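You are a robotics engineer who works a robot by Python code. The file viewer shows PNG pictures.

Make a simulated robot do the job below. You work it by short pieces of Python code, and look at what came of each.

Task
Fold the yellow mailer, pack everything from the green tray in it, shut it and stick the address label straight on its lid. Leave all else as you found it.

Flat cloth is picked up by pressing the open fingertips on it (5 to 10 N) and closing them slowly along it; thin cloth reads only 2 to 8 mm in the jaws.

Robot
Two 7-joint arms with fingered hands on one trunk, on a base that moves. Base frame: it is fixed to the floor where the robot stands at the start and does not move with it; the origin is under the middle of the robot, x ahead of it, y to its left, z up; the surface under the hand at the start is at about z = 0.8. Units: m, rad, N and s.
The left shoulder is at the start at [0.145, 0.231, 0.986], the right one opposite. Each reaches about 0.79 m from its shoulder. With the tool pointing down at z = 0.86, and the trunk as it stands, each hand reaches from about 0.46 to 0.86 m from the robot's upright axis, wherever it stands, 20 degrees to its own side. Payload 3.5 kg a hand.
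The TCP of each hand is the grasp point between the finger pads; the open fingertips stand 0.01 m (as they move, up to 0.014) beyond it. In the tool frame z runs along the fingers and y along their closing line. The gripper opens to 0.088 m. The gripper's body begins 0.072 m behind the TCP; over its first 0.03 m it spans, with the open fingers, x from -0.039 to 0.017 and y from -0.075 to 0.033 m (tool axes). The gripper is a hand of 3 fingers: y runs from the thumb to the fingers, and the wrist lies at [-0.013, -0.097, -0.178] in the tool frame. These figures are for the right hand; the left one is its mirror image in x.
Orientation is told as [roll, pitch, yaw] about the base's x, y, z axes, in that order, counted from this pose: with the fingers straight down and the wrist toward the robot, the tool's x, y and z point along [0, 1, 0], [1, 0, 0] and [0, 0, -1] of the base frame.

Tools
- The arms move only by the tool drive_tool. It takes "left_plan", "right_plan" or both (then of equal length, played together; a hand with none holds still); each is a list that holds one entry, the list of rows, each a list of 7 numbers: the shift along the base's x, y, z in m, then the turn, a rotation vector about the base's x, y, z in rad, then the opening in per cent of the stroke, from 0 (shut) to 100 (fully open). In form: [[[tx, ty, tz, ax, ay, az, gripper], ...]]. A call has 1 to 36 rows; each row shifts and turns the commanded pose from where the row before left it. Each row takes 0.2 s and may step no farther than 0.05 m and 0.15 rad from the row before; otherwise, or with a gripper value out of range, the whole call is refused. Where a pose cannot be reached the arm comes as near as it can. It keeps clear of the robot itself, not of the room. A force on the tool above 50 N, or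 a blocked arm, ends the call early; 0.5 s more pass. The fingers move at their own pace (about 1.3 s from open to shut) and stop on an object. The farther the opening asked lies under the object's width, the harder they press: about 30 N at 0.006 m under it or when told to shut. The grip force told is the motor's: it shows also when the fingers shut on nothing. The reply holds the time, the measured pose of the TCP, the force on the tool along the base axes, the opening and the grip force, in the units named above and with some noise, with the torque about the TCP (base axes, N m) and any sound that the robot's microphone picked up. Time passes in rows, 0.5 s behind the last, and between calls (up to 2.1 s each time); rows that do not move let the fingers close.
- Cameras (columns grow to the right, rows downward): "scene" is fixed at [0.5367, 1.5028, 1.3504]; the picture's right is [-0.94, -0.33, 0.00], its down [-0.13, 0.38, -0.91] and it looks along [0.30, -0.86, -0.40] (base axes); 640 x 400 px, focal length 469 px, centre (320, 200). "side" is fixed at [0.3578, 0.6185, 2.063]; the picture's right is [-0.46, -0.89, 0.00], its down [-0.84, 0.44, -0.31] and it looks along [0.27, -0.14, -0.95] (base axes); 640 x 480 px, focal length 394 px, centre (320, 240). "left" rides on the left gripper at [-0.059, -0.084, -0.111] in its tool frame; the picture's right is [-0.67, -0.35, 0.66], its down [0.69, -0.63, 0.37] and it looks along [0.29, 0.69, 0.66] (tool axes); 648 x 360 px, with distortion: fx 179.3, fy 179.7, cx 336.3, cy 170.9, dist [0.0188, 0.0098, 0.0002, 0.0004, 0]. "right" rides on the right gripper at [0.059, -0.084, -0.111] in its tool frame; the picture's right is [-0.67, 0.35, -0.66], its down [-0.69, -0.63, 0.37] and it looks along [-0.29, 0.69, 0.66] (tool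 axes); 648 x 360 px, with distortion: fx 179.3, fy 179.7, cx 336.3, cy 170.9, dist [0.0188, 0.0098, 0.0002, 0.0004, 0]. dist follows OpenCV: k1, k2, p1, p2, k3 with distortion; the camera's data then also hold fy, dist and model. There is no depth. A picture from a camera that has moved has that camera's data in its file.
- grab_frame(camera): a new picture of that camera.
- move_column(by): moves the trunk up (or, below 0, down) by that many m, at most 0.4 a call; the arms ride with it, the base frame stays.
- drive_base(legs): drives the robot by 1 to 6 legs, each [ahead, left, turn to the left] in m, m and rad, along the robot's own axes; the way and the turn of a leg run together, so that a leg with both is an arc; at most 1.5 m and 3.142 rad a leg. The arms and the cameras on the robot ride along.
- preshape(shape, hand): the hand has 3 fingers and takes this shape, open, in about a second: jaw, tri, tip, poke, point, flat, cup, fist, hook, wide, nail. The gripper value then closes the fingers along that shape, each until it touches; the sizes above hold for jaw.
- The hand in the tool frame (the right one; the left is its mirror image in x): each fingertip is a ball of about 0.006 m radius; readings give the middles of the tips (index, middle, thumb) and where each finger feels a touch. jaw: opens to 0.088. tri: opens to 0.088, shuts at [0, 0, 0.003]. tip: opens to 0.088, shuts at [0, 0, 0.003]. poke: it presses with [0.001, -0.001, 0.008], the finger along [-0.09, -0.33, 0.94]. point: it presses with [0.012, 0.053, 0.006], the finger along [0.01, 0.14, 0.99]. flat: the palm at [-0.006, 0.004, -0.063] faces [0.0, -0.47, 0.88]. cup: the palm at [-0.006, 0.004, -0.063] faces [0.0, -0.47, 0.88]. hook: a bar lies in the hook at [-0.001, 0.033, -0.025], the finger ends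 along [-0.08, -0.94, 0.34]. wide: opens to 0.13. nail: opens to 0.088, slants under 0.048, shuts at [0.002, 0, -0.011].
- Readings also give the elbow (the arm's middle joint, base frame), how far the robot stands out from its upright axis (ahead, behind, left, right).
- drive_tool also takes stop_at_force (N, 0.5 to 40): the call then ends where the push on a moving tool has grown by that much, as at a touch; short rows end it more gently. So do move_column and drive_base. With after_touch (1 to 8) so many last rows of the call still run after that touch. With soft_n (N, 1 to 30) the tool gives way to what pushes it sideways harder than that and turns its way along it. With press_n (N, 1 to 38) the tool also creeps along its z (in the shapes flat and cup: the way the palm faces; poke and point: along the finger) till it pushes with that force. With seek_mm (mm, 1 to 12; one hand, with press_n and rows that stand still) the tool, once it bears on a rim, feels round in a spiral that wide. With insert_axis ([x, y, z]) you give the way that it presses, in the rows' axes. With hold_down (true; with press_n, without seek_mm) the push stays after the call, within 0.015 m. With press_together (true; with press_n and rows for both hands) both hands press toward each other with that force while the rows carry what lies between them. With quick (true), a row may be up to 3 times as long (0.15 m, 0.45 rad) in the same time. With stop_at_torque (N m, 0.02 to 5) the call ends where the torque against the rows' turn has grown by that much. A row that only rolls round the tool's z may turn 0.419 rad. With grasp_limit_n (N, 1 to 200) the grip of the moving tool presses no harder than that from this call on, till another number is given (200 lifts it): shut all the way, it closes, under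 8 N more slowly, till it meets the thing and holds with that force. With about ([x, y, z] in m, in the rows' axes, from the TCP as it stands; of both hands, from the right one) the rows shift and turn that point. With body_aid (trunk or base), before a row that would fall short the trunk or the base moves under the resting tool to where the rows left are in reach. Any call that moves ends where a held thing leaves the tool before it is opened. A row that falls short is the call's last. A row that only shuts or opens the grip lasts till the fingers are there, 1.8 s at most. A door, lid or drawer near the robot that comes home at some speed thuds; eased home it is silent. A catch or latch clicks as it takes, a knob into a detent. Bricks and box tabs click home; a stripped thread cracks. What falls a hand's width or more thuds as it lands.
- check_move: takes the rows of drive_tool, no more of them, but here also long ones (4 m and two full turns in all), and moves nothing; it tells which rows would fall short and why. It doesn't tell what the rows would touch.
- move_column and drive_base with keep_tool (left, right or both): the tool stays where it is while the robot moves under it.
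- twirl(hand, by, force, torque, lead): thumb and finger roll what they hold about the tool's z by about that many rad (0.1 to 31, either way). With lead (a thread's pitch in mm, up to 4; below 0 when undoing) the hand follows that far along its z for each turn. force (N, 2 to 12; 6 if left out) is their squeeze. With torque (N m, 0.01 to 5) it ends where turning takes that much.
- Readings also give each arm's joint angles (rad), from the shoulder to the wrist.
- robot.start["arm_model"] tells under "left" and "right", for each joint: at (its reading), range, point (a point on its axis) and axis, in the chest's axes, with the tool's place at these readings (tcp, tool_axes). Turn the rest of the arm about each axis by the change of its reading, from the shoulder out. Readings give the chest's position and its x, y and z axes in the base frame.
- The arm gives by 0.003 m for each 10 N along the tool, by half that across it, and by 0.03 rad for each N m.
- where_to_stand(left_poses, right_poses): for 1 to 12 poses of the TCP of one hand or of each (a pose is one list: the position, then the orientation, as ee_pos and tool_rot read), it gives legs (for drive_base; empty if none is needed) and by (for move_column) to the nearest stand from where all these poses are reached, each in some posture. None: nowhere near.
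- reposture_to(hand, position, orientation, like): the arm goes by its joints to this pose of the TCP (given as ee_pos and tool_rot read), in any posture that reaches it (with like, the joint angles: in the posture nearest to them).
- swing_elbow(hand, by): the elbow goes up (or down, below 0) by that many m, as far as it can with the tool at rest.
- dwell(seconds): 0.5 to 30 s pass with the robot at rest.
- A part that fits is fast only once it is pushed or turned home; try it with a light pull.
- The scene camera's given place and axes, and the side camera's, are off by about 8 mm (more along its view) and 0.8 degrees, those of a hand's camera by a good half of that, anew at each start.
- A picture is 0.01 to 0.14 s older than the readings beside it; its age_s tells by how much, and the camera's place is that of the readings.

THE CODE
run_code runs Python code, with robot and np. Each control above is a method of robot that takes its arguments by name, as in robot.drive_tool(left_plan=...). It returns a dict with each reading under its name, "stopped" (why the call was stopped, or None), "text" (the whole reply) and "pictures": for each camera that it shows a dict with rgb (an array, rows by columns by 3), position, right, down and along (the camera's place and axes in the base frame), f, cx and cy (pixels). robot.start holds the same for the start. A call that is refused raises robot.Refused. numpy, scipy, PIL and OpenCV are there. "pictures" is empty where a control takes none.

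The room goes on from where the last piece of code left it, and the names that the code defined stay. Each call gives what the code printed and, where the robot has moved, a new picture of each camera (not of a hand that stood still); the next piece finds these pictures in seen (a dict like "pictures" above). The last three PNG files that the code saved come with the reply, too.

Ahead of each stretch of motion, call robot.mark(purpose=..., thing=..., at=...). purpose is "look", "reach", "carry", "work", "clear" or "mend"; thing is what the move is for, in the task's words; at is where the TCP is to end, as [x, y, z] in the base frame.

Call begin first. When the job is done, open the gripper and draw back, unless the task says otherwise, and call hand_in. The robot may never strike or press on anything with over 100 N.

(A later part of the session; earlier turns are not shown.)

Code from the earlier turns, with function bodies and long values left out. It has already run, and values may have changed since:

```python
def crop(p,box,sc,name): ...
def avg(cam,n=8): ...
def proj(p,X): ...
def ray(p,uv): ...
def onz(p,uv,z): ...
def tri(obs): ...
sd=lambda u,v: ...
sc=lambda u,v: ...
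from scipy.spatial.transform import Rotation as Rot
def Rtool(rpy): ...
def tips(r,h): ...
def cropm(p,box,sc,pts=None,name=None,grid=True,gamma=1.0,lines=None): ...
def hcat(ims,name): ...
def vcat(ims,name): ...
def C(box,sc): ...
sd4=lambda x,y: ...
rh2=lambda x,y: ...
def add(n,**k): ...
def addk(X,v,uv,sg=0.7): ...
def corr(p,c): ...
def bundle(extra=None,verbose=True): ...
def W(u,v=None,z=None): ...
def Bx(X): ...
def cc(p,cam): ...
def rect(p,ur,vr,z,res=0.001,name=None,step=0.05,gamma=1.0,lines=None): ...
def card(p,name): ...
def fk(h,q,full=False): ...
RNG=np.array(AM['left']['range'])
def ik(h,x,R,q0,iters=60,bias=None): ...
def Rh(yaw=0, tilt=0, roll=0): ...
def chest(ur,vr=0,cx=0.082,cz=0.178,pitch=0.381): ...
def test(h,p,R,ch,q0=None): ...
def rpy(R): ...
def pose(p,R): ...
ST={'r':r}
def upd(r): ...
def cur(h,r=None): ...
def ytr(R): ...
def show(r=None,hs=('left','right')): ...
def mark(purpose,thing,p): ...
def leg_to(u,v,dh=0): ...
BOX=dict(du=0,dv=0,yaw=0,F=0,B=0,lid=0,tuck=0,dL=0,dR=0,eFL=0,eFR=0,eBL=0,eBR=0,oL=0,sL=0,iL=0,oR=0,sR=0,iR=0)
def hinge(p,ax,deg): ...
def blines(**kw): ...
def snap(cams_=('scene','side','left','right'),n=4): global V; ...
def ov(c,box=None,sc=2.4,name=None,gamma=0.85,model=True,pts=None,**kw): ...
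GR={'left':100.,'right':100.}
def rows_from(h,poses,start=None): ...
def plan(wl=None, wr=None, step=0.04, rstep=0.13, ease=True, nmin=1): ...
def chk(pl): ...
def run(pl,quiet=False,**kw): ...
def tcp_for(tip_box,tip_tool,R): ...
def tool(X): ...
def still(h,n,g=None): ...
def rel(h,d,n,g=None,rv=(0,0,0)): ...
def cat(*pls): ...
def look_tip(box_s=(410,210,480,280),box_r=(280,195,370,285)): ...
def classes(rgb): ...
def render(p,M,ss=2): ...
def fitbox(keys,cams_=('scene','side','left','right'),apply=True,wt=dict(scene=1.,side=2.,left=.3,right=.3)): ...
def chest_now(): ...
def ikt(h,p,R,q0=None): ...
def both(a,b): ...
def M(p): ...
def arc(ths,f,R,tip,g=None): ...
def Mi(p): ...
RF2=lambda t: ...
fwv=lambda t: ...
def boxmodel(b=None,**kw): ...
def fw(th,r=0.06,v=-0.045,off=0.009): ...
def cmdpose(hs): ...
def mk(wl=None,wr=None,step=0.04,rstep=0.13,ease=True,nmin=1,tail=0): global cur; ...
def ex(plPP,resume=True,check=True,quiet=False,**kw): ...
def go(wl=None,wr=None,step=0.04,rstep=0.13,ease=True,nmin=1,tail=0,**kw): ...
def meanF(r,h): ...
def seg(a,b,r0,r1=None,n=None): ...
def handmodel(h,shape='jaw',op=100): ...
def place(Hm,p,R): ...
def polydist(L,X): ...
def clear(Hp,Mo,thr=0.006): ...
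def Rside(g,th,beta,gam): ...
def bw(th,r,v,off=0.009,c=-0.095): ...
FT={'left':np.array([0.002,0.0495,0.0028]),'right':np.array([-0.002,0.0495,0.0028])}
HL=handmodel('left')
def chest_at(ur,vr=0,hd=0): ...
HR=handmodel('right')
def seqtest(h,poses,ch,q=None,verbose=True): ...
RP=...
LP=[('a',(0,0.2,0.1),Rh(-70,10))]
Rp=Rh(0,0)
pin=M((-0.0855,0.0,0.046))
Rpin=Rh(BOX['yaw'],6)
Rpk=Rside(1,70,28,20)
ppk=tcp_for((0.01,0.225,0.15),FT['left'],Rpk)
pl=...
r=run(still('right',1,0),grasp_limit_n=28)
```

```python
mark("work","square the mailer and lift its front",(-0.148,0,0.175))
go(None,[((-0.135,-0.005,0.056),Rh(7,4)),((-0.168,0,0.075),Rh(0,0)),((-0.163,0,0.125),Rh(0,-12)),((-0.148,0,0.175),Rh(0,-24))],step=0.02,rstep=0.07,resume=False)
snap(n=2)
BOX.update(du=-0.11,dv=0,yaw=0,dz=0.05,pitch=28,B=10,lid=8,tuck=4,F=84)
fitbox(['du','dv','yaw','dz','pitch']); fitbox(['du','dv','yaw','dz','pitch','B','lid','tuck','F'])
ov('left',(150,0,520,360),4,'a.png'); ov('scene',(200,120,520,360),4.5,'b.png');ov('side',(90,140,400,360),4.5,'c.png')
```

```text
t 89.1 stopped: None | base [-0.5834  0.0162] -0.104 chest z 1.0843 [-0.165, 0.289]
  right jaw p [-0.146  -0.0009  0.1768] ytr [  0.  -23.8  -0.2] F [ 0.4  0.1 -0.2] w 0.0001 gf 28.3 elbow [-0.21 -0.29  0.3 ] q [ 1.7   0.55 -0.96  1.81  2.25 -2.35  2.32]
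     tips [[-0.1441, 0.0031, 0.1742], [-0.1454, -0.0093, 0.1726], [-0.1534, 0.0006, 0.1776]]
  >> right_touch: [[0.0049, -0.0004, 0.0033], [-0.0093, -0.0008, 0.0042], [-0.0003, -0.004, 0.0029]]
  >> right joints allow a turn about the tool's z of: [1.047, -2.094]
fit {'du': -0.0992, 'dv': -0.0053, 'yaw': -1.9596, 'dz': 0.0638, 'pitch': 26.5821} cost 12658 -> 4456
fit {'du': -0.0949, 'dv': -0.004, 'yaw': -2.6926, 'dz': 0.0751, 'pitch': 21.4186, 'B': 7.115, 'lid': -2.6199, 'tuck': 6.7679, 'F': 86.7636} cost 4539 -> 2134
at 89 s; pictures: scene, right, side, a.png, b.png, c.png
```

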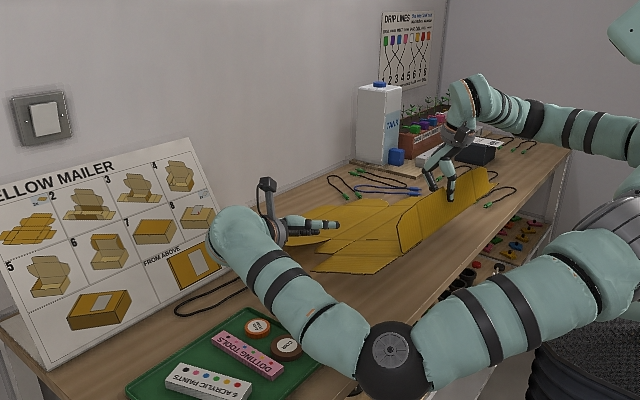

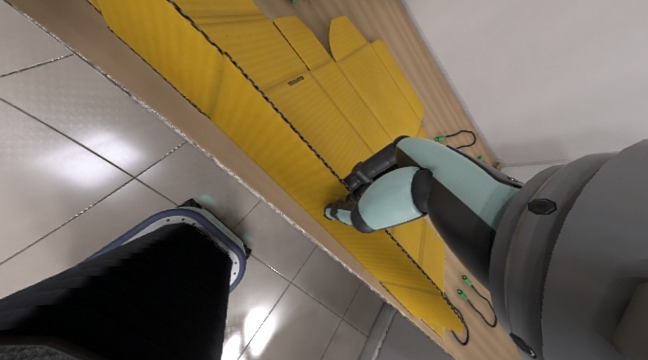

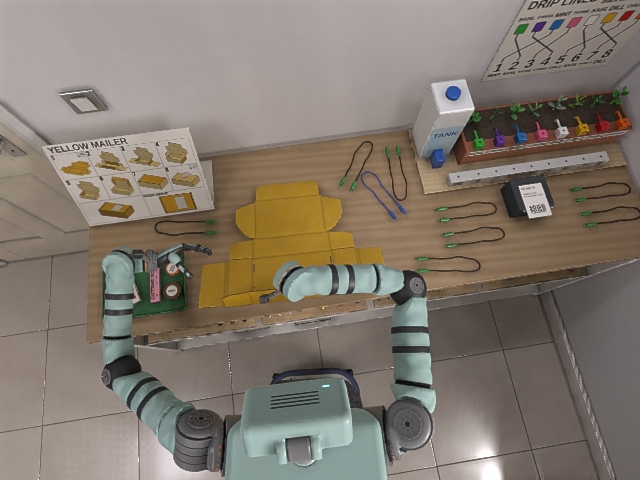

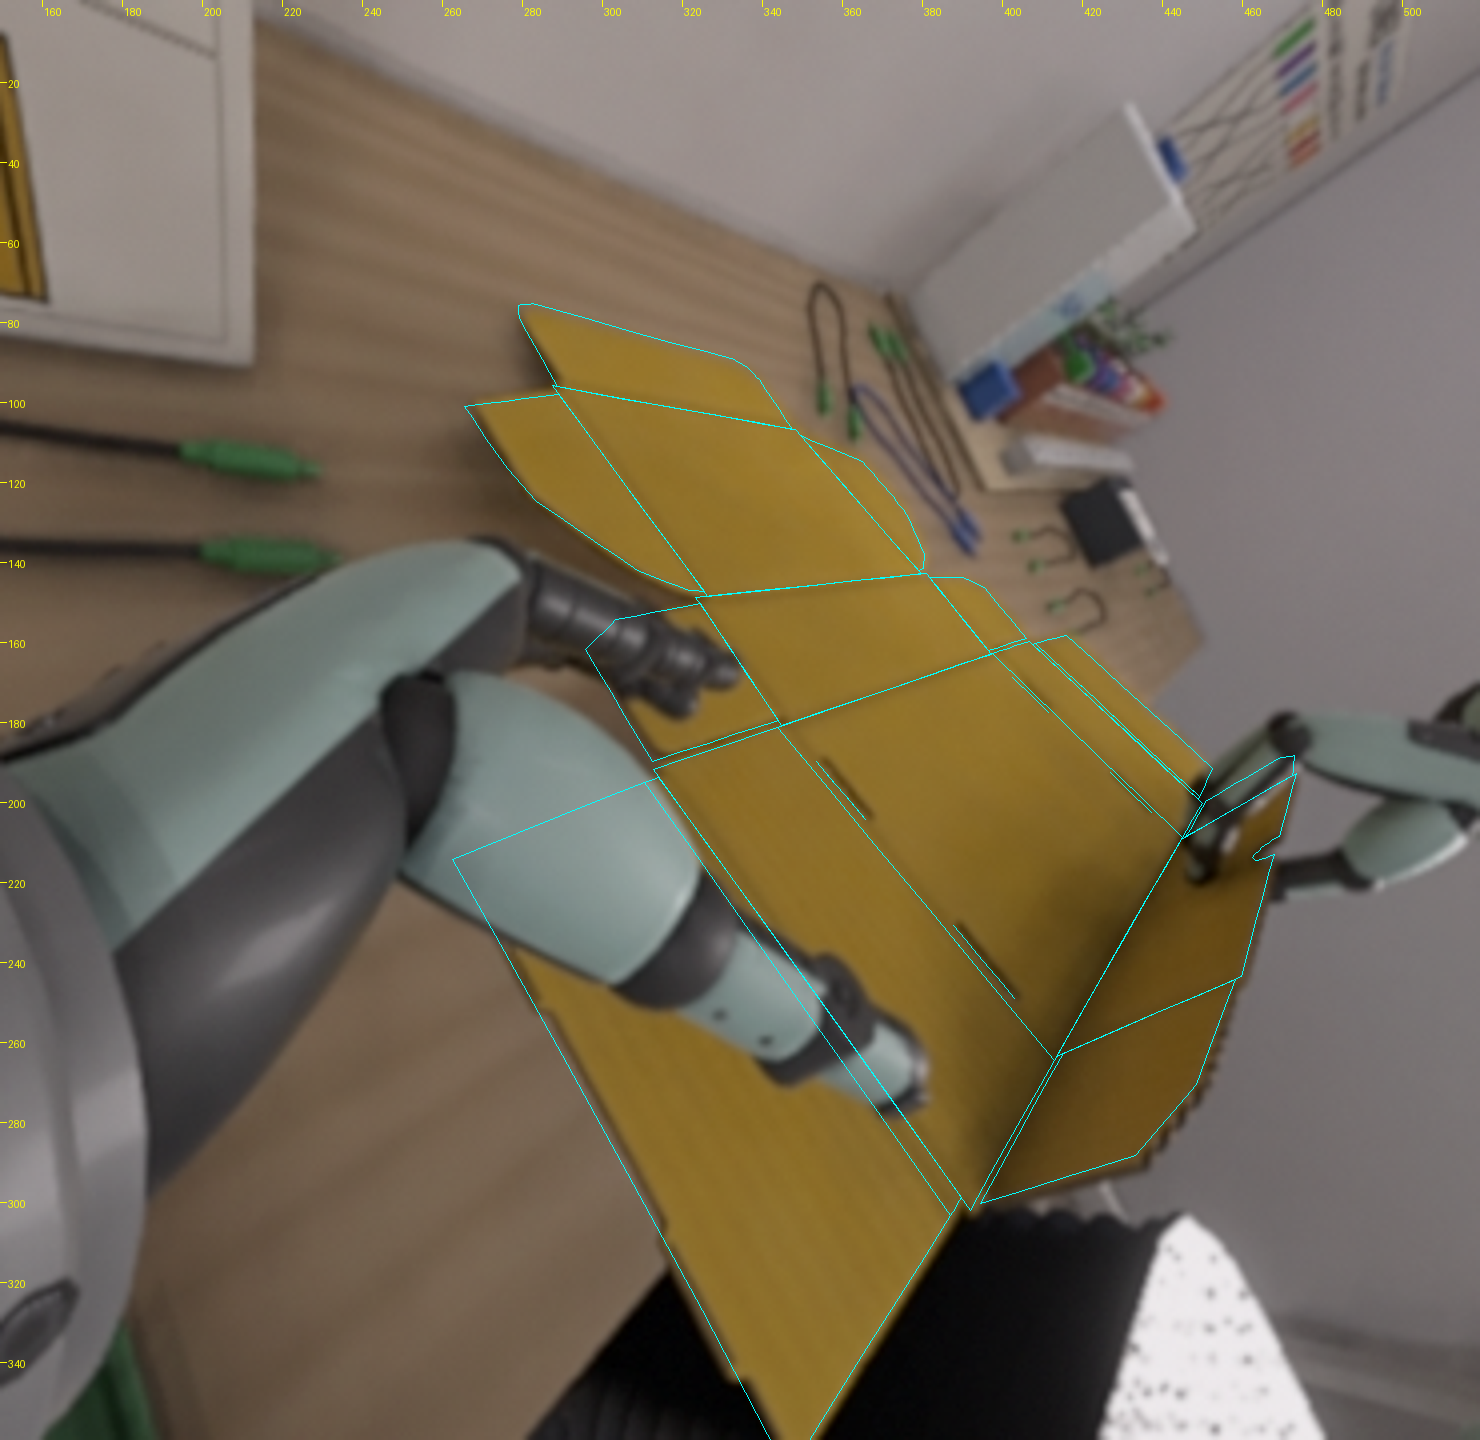

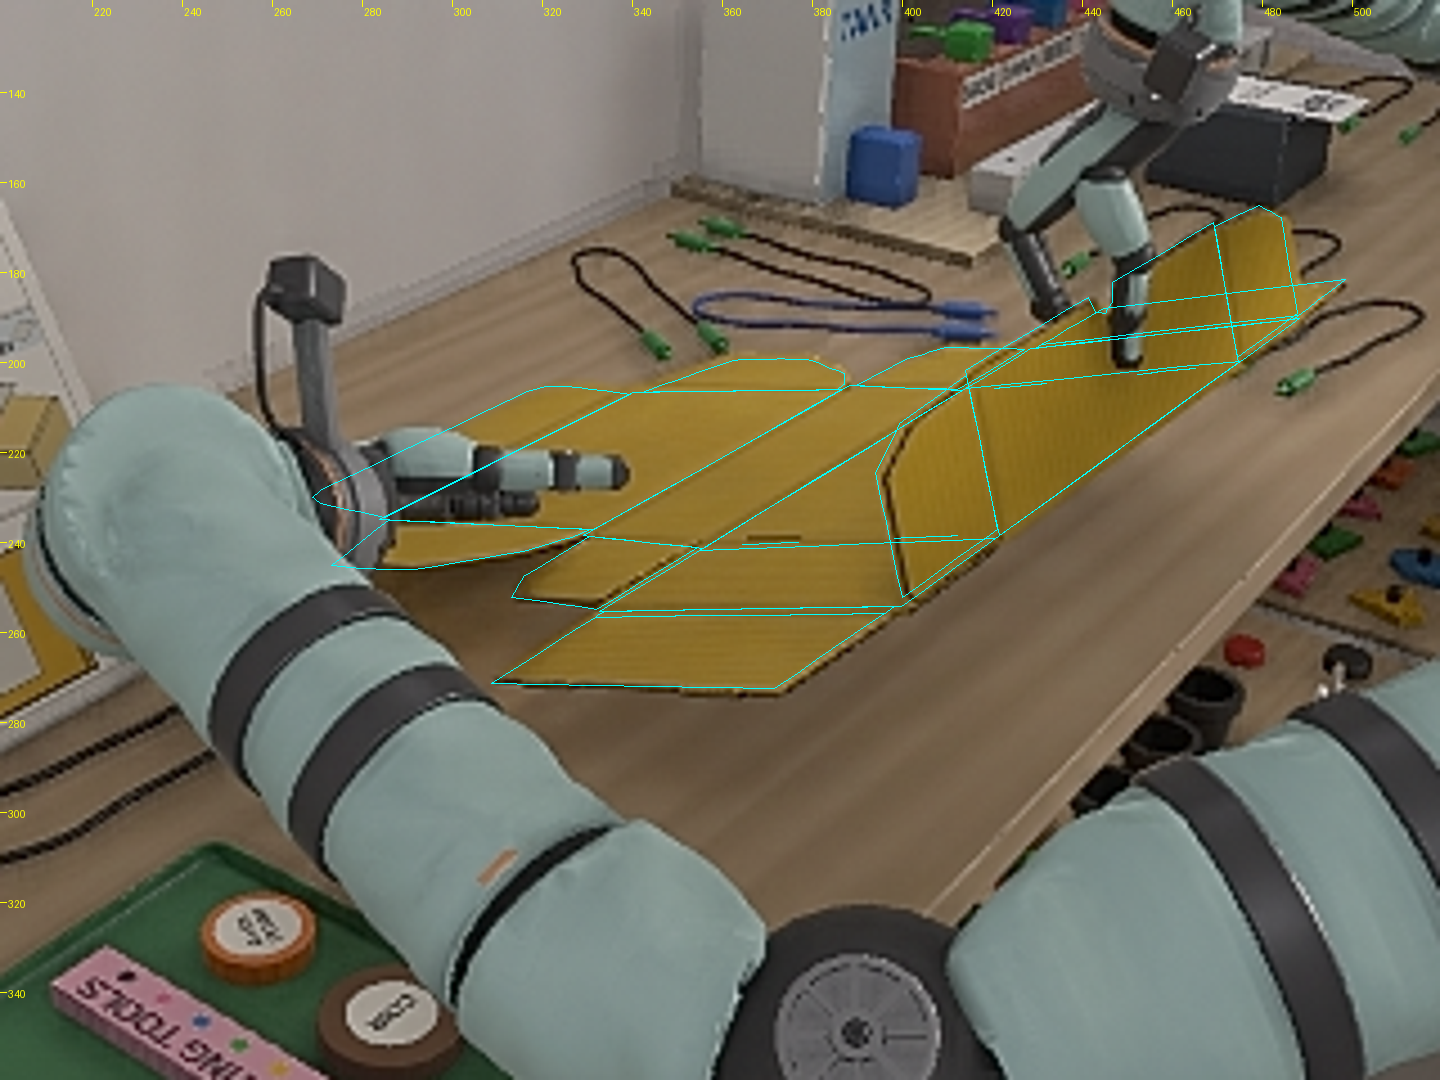

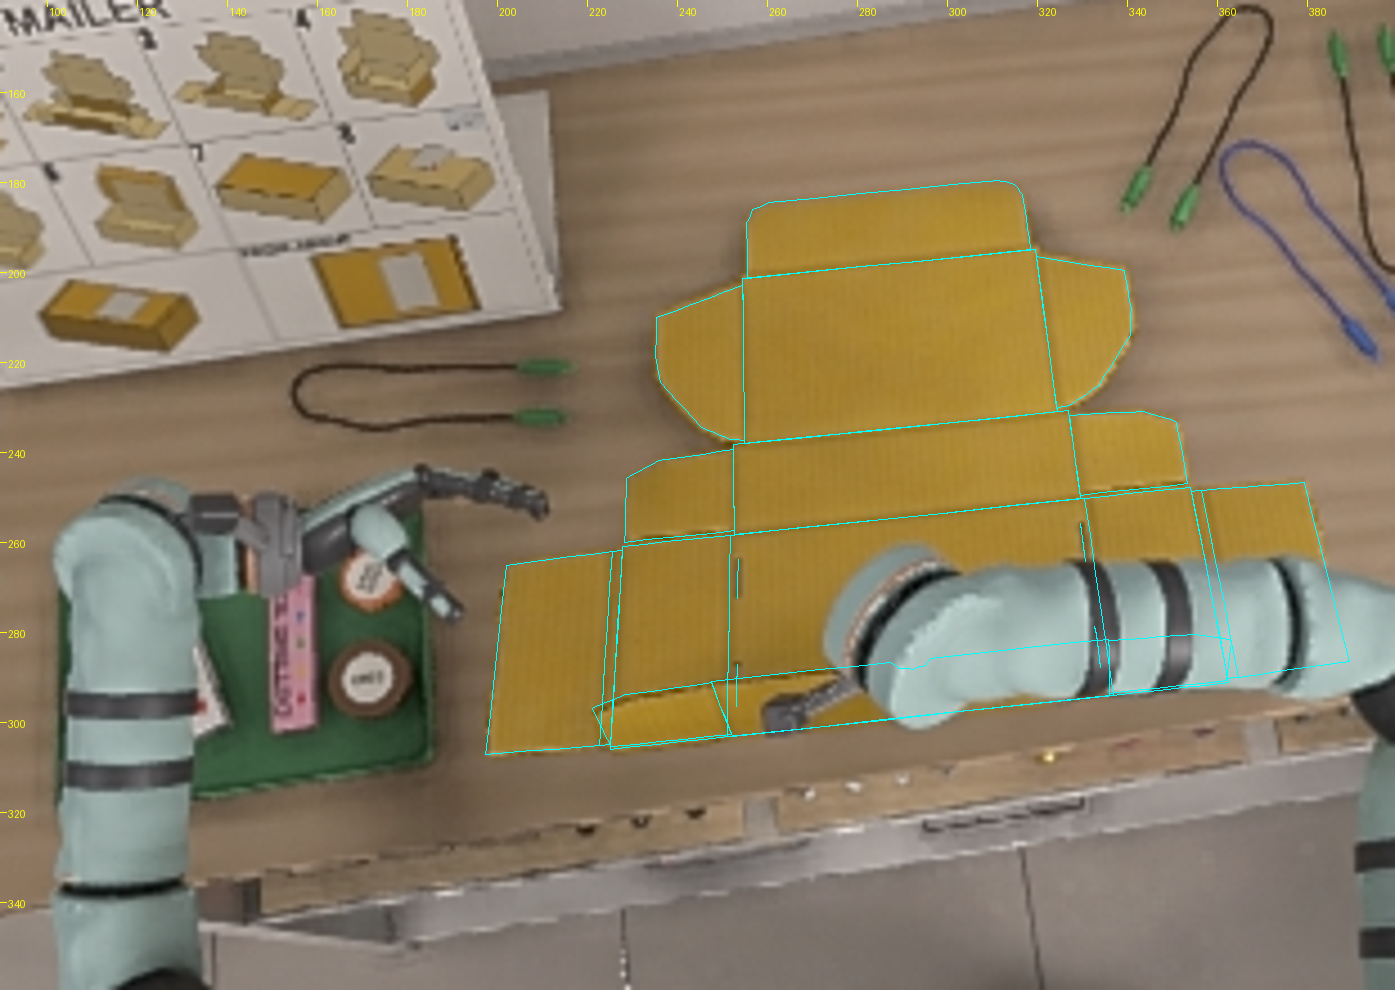

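```python
Mo=boxmodel(); print(Mo['B'],Mo['eBL'])
ch=chest_now()
for thh,beta,gam in((55,30,20),(45,30,20),(35,30,15),(35,20,15),(25,25,10),(45,20,15)):
    print('---',thh,beta,gam); R=Rside(1,thh,beta,gam); q=ST['r']['left_joint angles']
    for t in((0.043,0.215,0.09),(0.043,0.212,0.045),(0.043,0.15,0.04),(0.043,0.095,0.04)):
        p=tcp_for(t,FT['left'],R); q,e,pts=test('left',p,R,ch,q)
        print(t,round(e,3),q.round(2),pts[3].round(2),pts[5].round(2),clear(place(HL,p,R),Mo))
```

```text
[[-0.0087  0.1116  0.0783]
 [ 0.0624  0.1082  0.0601]
 [ 0.0512 -0.1305  0.0601]
 [-0.0199 -0.1272  0.0783]
 [-0.0087  0.1116  0.0783]] [[-0.0058  0.1114  0.0775]
 [-0.0023  0.1864  0.0775]
 [ 0.0476  0.184   0.0648]
 [ 0.0581  0.161   0.0618]
 [ 0.0586  0.1084  0.0611]
 [-0.0058  0.1114  0.0775]]
--- 55 30 20
(0.043, 0.215, 0.09) 0.0 [ 0.99  0.89 -0.3   0.85  2.84 -2.09  1.34] [-0.23  0.41  0.17] [0.05 0.43 0.17] {}
(0.043, 0.212, 0.045) 0.0 [ 0.99  0.82 -0.3   0.73  2.79 -2.1   1.23] [-0.23  0.4   0.15] [0.05 0.43 0.12] {}
(0.043, 0.15, 0.04) 0.0 [ 0.95  0.75 -0.31  0.9   2.66 -1.89  1.23] [-0.23  0.38  0.13] [0.05 0.37 0.12] {}
(0.043, 0.095, 0.04) 0.0 [ 0.96  0.68 -0.34  0.99  2.54 -1.75  1.25] [-0.23  0.36  0.12] [0.05 0.31 0.12] {'index-dL': 0, 'index-eBL': 6, 'thumb-eBL': 5, 'palm-eBL': 0}
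--- 45 30 20
(0.043, 0.215, 0.09) 0.0 [ 1.06  0.8  -0.17  0.7   2.84 -2.33  1.62] [-0.22  0.39  0.17] [0.07 0.43 0.16] {}
(0.043, 0.212, 0.045) 0.0 [ 1.07  0.73 -0.16  0.55  2.77 -2.34  1.49] [-0.21  0.37  0.16] [0.07 0.43 0.12] {}
(0.043, 0.15, 0.04) 0.0 [ 1.    0.66 -0.17  0.77  2.63 -2.12  1.48] [-0.22  0.36  0.13] [0.07 0.37 0.11] {}
(0.043, 0.095, 0.04) 0.0 [ 1.    0.58 -0.19  0.87  2.51 -1.97  1.49] [-0.22  0.34  0.12] [0.07 0.31 0.11] {'index-dL': 1, 'thumb-eBL': 6, 'palm-eBL': 3}
--- 35 30 15
(0.043, 0.215, 0.09) 0.0 [ 1.04  0.75 -0.05  0.67  2.84 -2.39  1.84] [-0.22  0.38  0.16] [0.06 0.44 0.15] {}
(0.043, 0.212, 0.045) 0.0 [ 1.08  0.69 -0.04  0.47  2.77 -2.42  1.69] [-0.21  0.36  0.16] [0.06 0.44 0.1 ] {}
(0.043, 0.15, 0.04) 0.0 [ 0.99  0.61 -0.05  0.73  2.62 -2.18  1.67] [-0.22  0.35  0.12] [0.06 0.37 0.1 ] {}
(0.043, 0.095, 0.04) 0.0 [ 0.97  0.53 -0.06  0.84  2.5  -2.03  1.67] [-0.22  0.33  0.11] [0.06 0.32 0.1 ] {'thumb-eBL': 1}
--- 35 20 15
(0.043, 0.215, 0.09) 0.0 [ 0.95  0.99 -0.42  1.01  2.84 -1.85  1.59] [-0.25  0.44  0.18] [0.04 0.43 0.18] {}
(0.043, 0.212, 0.045) 0.0 [ 0.93  0.93 -0.43  0.93  2.8  -1.85  1.5 ] [-0.25  0.42  0.16] [0.04 0.43 0.13] {}
(0.043, 0.15, 0.04) 0.0 [ 0.92  0.86 -0.45  1.06  2.67 -1.66  1.51] [-0.25  0.41  0.14] [0.04 0.37 0.13] {}
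(0.043, 0.095, 0.04) 0.0 [ 0.94  0.79 -0.49  1.14  2.56 -1.53  1.54] [-0.24  0.39  0.13] [0.04 0.31 0.13] {'index-eBL': 2, 'palm-eBL': -7}
--- 25 25 10
(0.043, 0.215, 0.09) 0.0 [ 0.94  0.85 -0.19  0.87  2.84 -2.09  1.88] [-0.24  0.41  0.15] [0.05 0.44 0.15] {}
(0.043, 0.212, 0.045) 0.0 [ 0.94  0.78 -0.19  0.74  2.8  -2.11  1.77] [-0.24  0.39  0.14] [0.05 0.44 0.11] {}
(0.043, 0.15, 0.04) 0.0 [ 0.9   0.71 -0.21  0.92  2.65 -1.9   1.76] [-0.24  0.38  0.12] [0.05 0.37 0.1 ] {}
(0.043, 0.095, 0.04) 0.0 [ 0.91  0.63 -0.23  1.01  2.54 -1.76  1.77] [-0.24  0.36  0.11] [0.05 0.32 0.1 ] {'thumb-eBL': 1, 'palm-eBL': 1}
--- 45 20 15
(0.043, 0.215, 0.09) 0.0 [ 0.87  1.   -0.35  1.11  2.75 -1.74  1.42] [-0.26  0.44  0.17] [0.02 0.43 0.18] {}
(0.043, 0.212, 0.045) 0.0 [ 0.84  0.93 -0.36  1.04  2.71 -1.73  1.33] [-0.26  0.43  0.15] [0.02 0.43 0.13] {}
(0.043, 0.15, 0.04) 0.0 [ 0.84  0.86 -0.39  1.16  2.58 -1.56  1.35] [-0.26  0.42  0.13] [0.02 0.37 0.13] {}
(0.043, 0.095, 0.04) 0.0 [ 0.87  0.8  -0.43  1.23  2.46 -1.43  1.39] [-0.25  0.4   0.12] [0.02 0.31 0.13] {'index-dL': 6, 'index-eBL': -3, 'middle-eBL': 5, 'thumb-eBL': 5, 'palm-eBL': -9, 'wrist-iL': 0}
at 89 s; pictures: none, as the robot has not moved
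```

```python
Ru=Rside(1,46,30,18); tp=lambda t,R=None:tcp_for(t,FT['left'],Ru if R is None else R)
mark("reach","yellow mailer: back wall",tp((0.047,0.092,0.035)))
go([(tp((0.04,0.218,0.10)),Ru,100),(tp((0.045,0.212,0.05)),Ru),(tp((0.047,0.18,0.036)),Ru),(tp((0.047,0.092,0.035)),Ru)],None,step=0.022)
snap(n=2)
T=tips(ST['r'],'left')
ov('left',(150,0,520,360),4,'a.png',pts=T); ov('scene',(200,120,520,360),4.5,'b.png',pts=T)
```

```text
t 92.0 stopped: None | base [-0.5834  0.0162] -0.104 chest z 1.0852 [-0.165, 0.289]
  left jaw p [0.0253 0.1155 0.0715] ytr [  65.  -102.2  -43.3] F [ 0.3 -0.5 -0.9] w 0.0826 gf 0.1 elbow [-0.23  0.33  0.11] q [ 0.98  0.53 -0.09  0.86  2.44 -1.98  1.46]
     tips [[0.0502, 0.0892, 0.0425], [0.0437, 0.0917, 0.0304], [-0.0012, 0.1384, 0.1083]]
  >> right_touch: [[0.0052, 0.0002, 0.0026], [-0.0093, -0.0009, 0.0041], [-0.0003, -0.0039, 0.0022]]
  >> left joints allow a turn about the tool's z of: [1.222, -0.524]
at 92 s; pictures: scene, left, side, a.png, b.png
```

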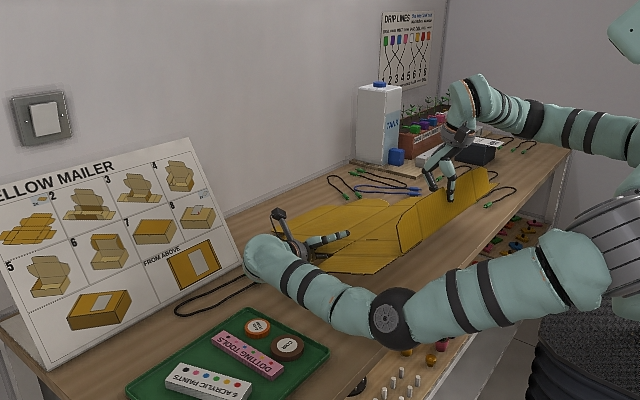

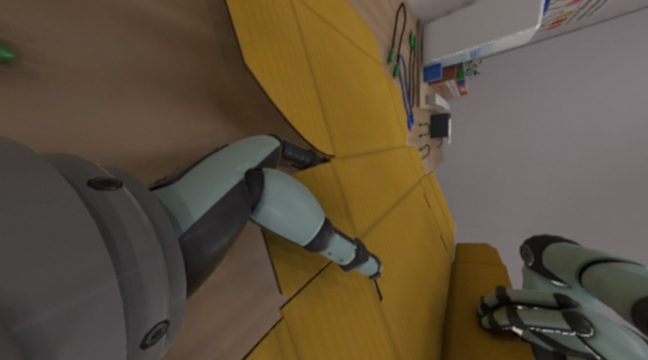

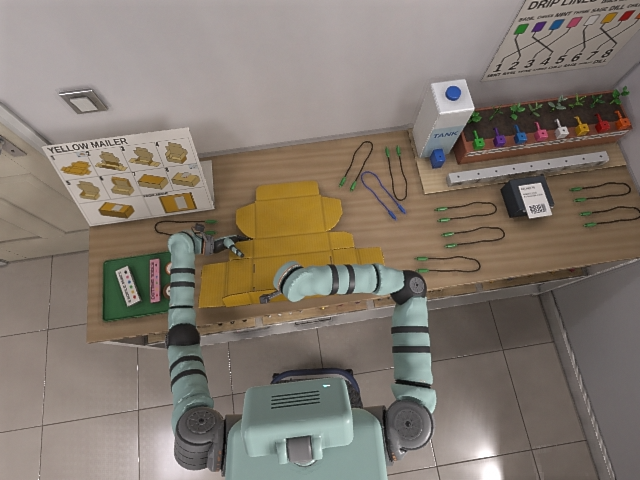

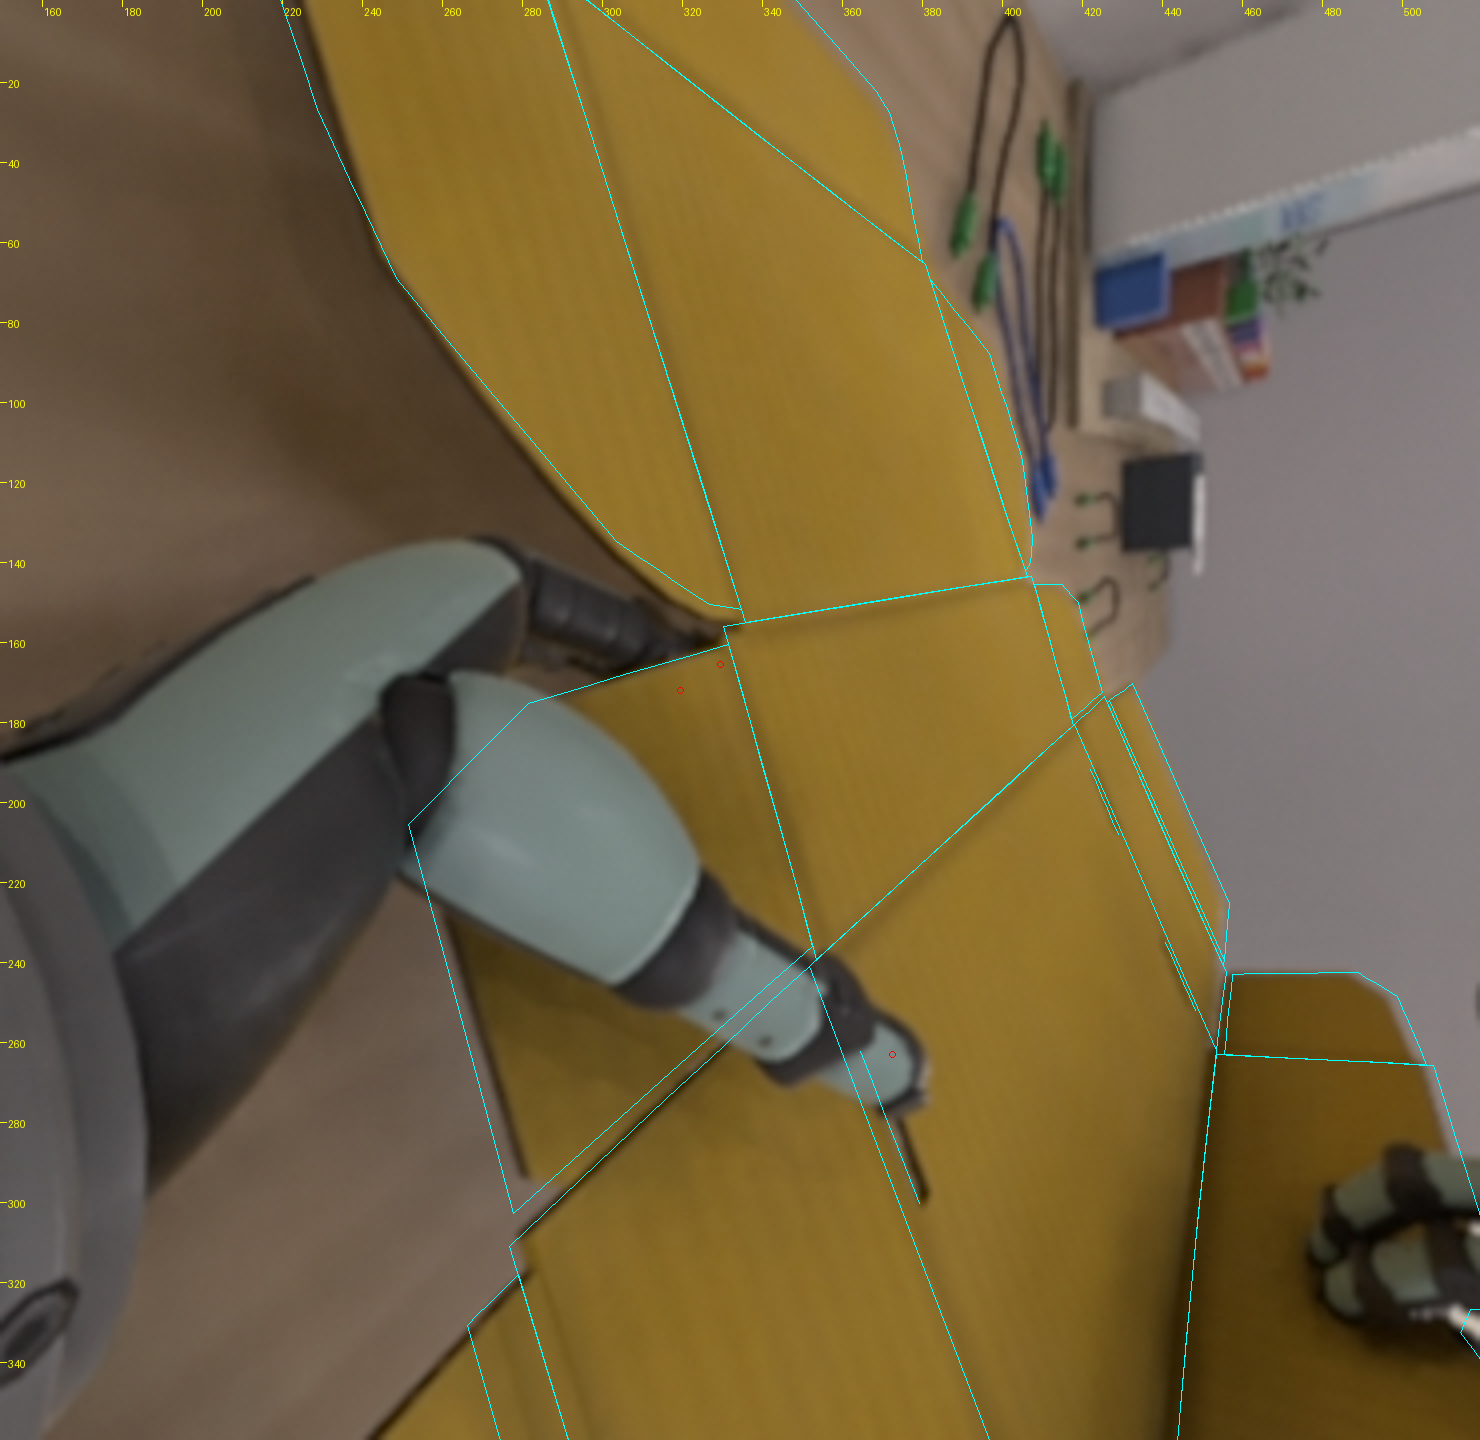

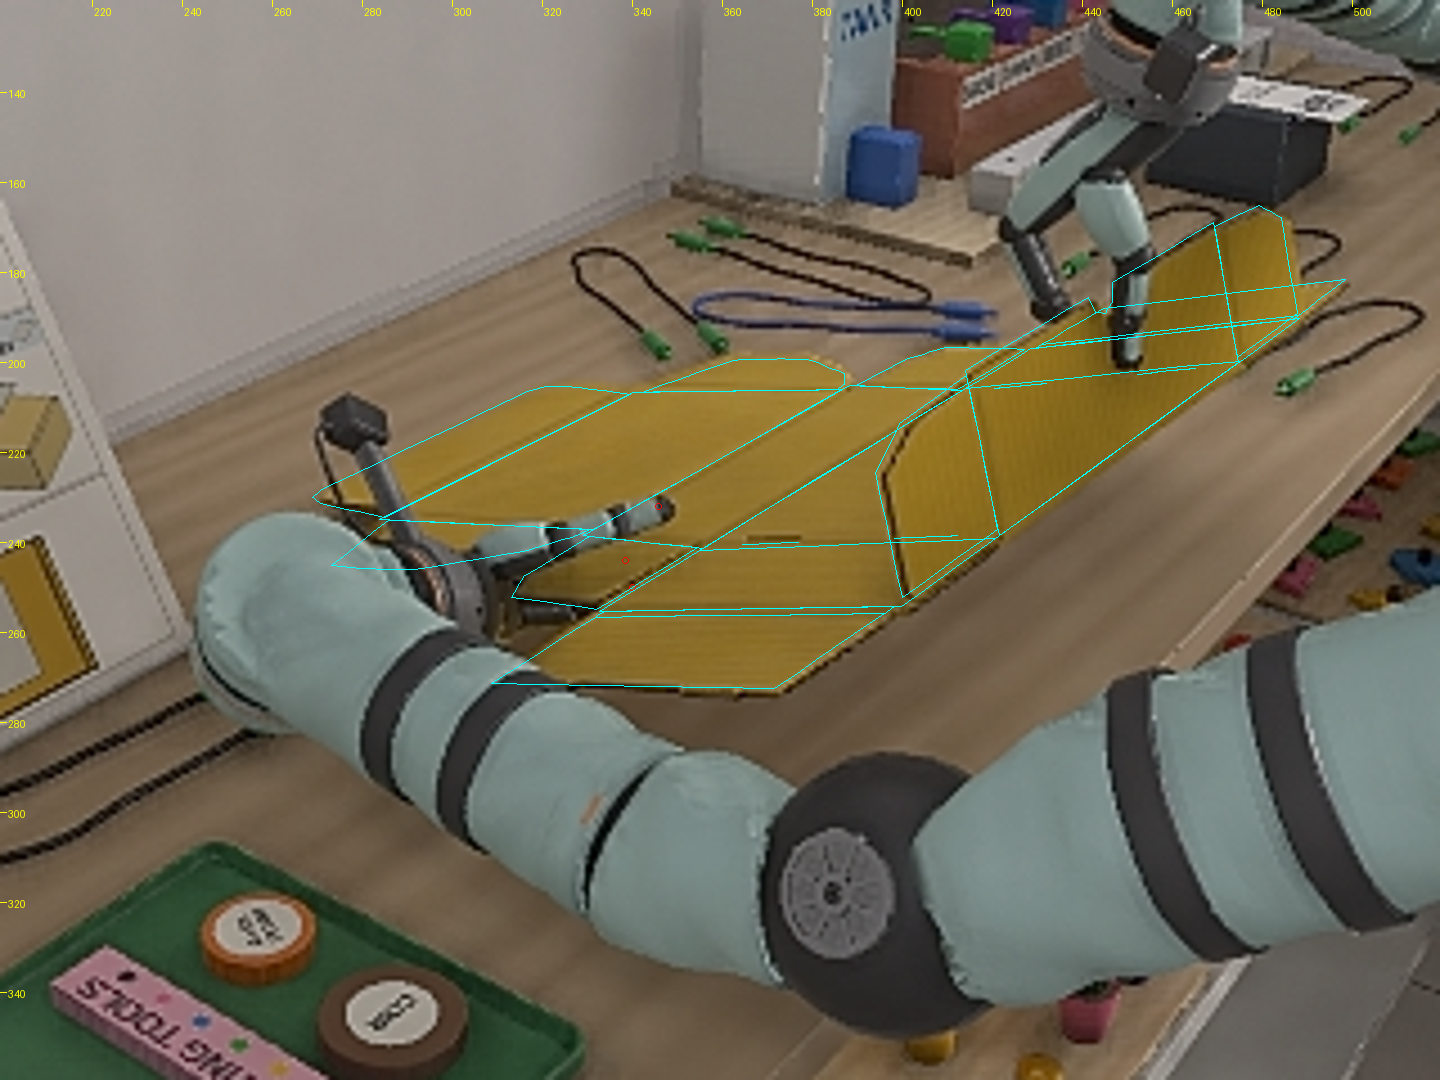

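```python
mark("work","raise the back wall",(-0.181,0,0.047))
r=upd(robot.swing_elbow(hand='left',by=0.05)); show(hs=['left'])
Ru2=Rside(1,48,30,19)
go([(None,),(tp((0.046,0.095,0.031)),Ru),(tp((0.043,0.097,0.024),Ru2),Ru2)],[((-0.160,0,0.13),Rh(1,-13)),((-0.172,0,0.08),Rh(2.5,-1)),((-0.181,0,0.048),Rh(2.5,6))],step=0.018,rstep=0.08,resume=False)
snap(n=2)
BOX.update(du=-0.095,dv=0,yaw=0,dz=0.025,pitch=-9,B=-8,lid=-3,tuck=0,F=90)
fitbox(['du','dv','yaw','dz','pitch','B']); fitbox(['du','dv','yaw','dz','pitch','roll','B','lid','F'] if BOX.setdefault('roll',0)==0 else [])
T=tips(ST['r'],'left')
ov('left',(150,0,520,360),4,'a.png',pts=T); ov('right',None,2.4,'b.png',pts=T);ov('side',(90,140,400,360),4.5,'c.png')
```

```text
t 93.2 stopped: None | base [-0.5834  0.0162] -0.104 chest z 1.0847 [-0.165, 0.289]
  left jaw p [0.0263 0.1181 0.0704] ytr [  64.7 -102.3  -43.3] F [ 0.2 -0.3 -0.3] w 0.0826 gf 0.0 elbow [-0.22  0.36  0.15] q [ 1.06  0.74 -0.63  0.86  2.81 -1.7   1.22]
     tips [[0.0511, 0.0917, 0.0415], [0.0446, 0.0942, 0.0293], [-0.0001, 0.1412, 0.1072]]
  >> right_touch: [[0.0051, -0.0008, 0.0035], [-0.0093, -0.0011, 0.0036], [0.0, -0.0041, 0.0008]]
t 95.5 stopped: None | base [-0.5834  0.0162] -0.104 chest z 1.0847 [-0.165, 0.289]
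  left jaw p [0.0194 0.1225 0.0597] ytr [  62.8 -100.1  -44.5] F [ 0.6 -0.5 -0.5] w 0.0879 gf 0.1 elbow [-0.23  0.36  0.13] q [ 1.    0.68 -0.44  0.87  2.66 -1.77  1.26]
     tips [[0.0478, 0.0953, 0.0285], [0.0388, 0.0991, 0.0188], [-0.008, 0.1452, 0.096]]
  right jaw p [-0.1801 -0.0001  0.0478] ytr [2.4 5.7 0.1] F [-0.7 -0.   1.2] w 0.0001 gf 27.6 elbow [-0.24 -0.3   0.17] q [ 1.33  0.47 -1.24  2.25  1.39 -2.42  2.56]
     tips [[-0.1765, 0.0054, 0.0465], [-0.1769, -0.0092, 0.0451], [-0.1861, 0.0, 0.0442]]
  >> left_touch: [[-0.0087, 0.032, -0.0284], -, -]
  >> right_touch: [[0.0057, -0.0004, 0.0009], [-0.0102, -0.0008, 0.003], [0.0014, -0.0035, 0.0014]]
  >> left joints allow a turn about the tool's z of: [1.047, -0.698]
  >> right joints allow a turn about the tool's z of: [0.175, -5.934]
fit {'du': -0.096, 'dv': -0.0005, 'yaw': -2.9851, 'dz': 0.0228, 'pitch': -8.0882, 'B': 2.1711} cost 10002 -> 2348
fit {'du': -0.0959, 'dv': -0.0004, 'yaw': -2.9765, 'dz': 0.0227, 'pitch': -7.9272, 'roll': 0.0703, 'B': 2.2473, 'lid': -2.8845, 'F': 90.2826} cost 2465 -> 2443
at 96 s; pictures: scene, right, left, side, a.png, b.png, c.png
```

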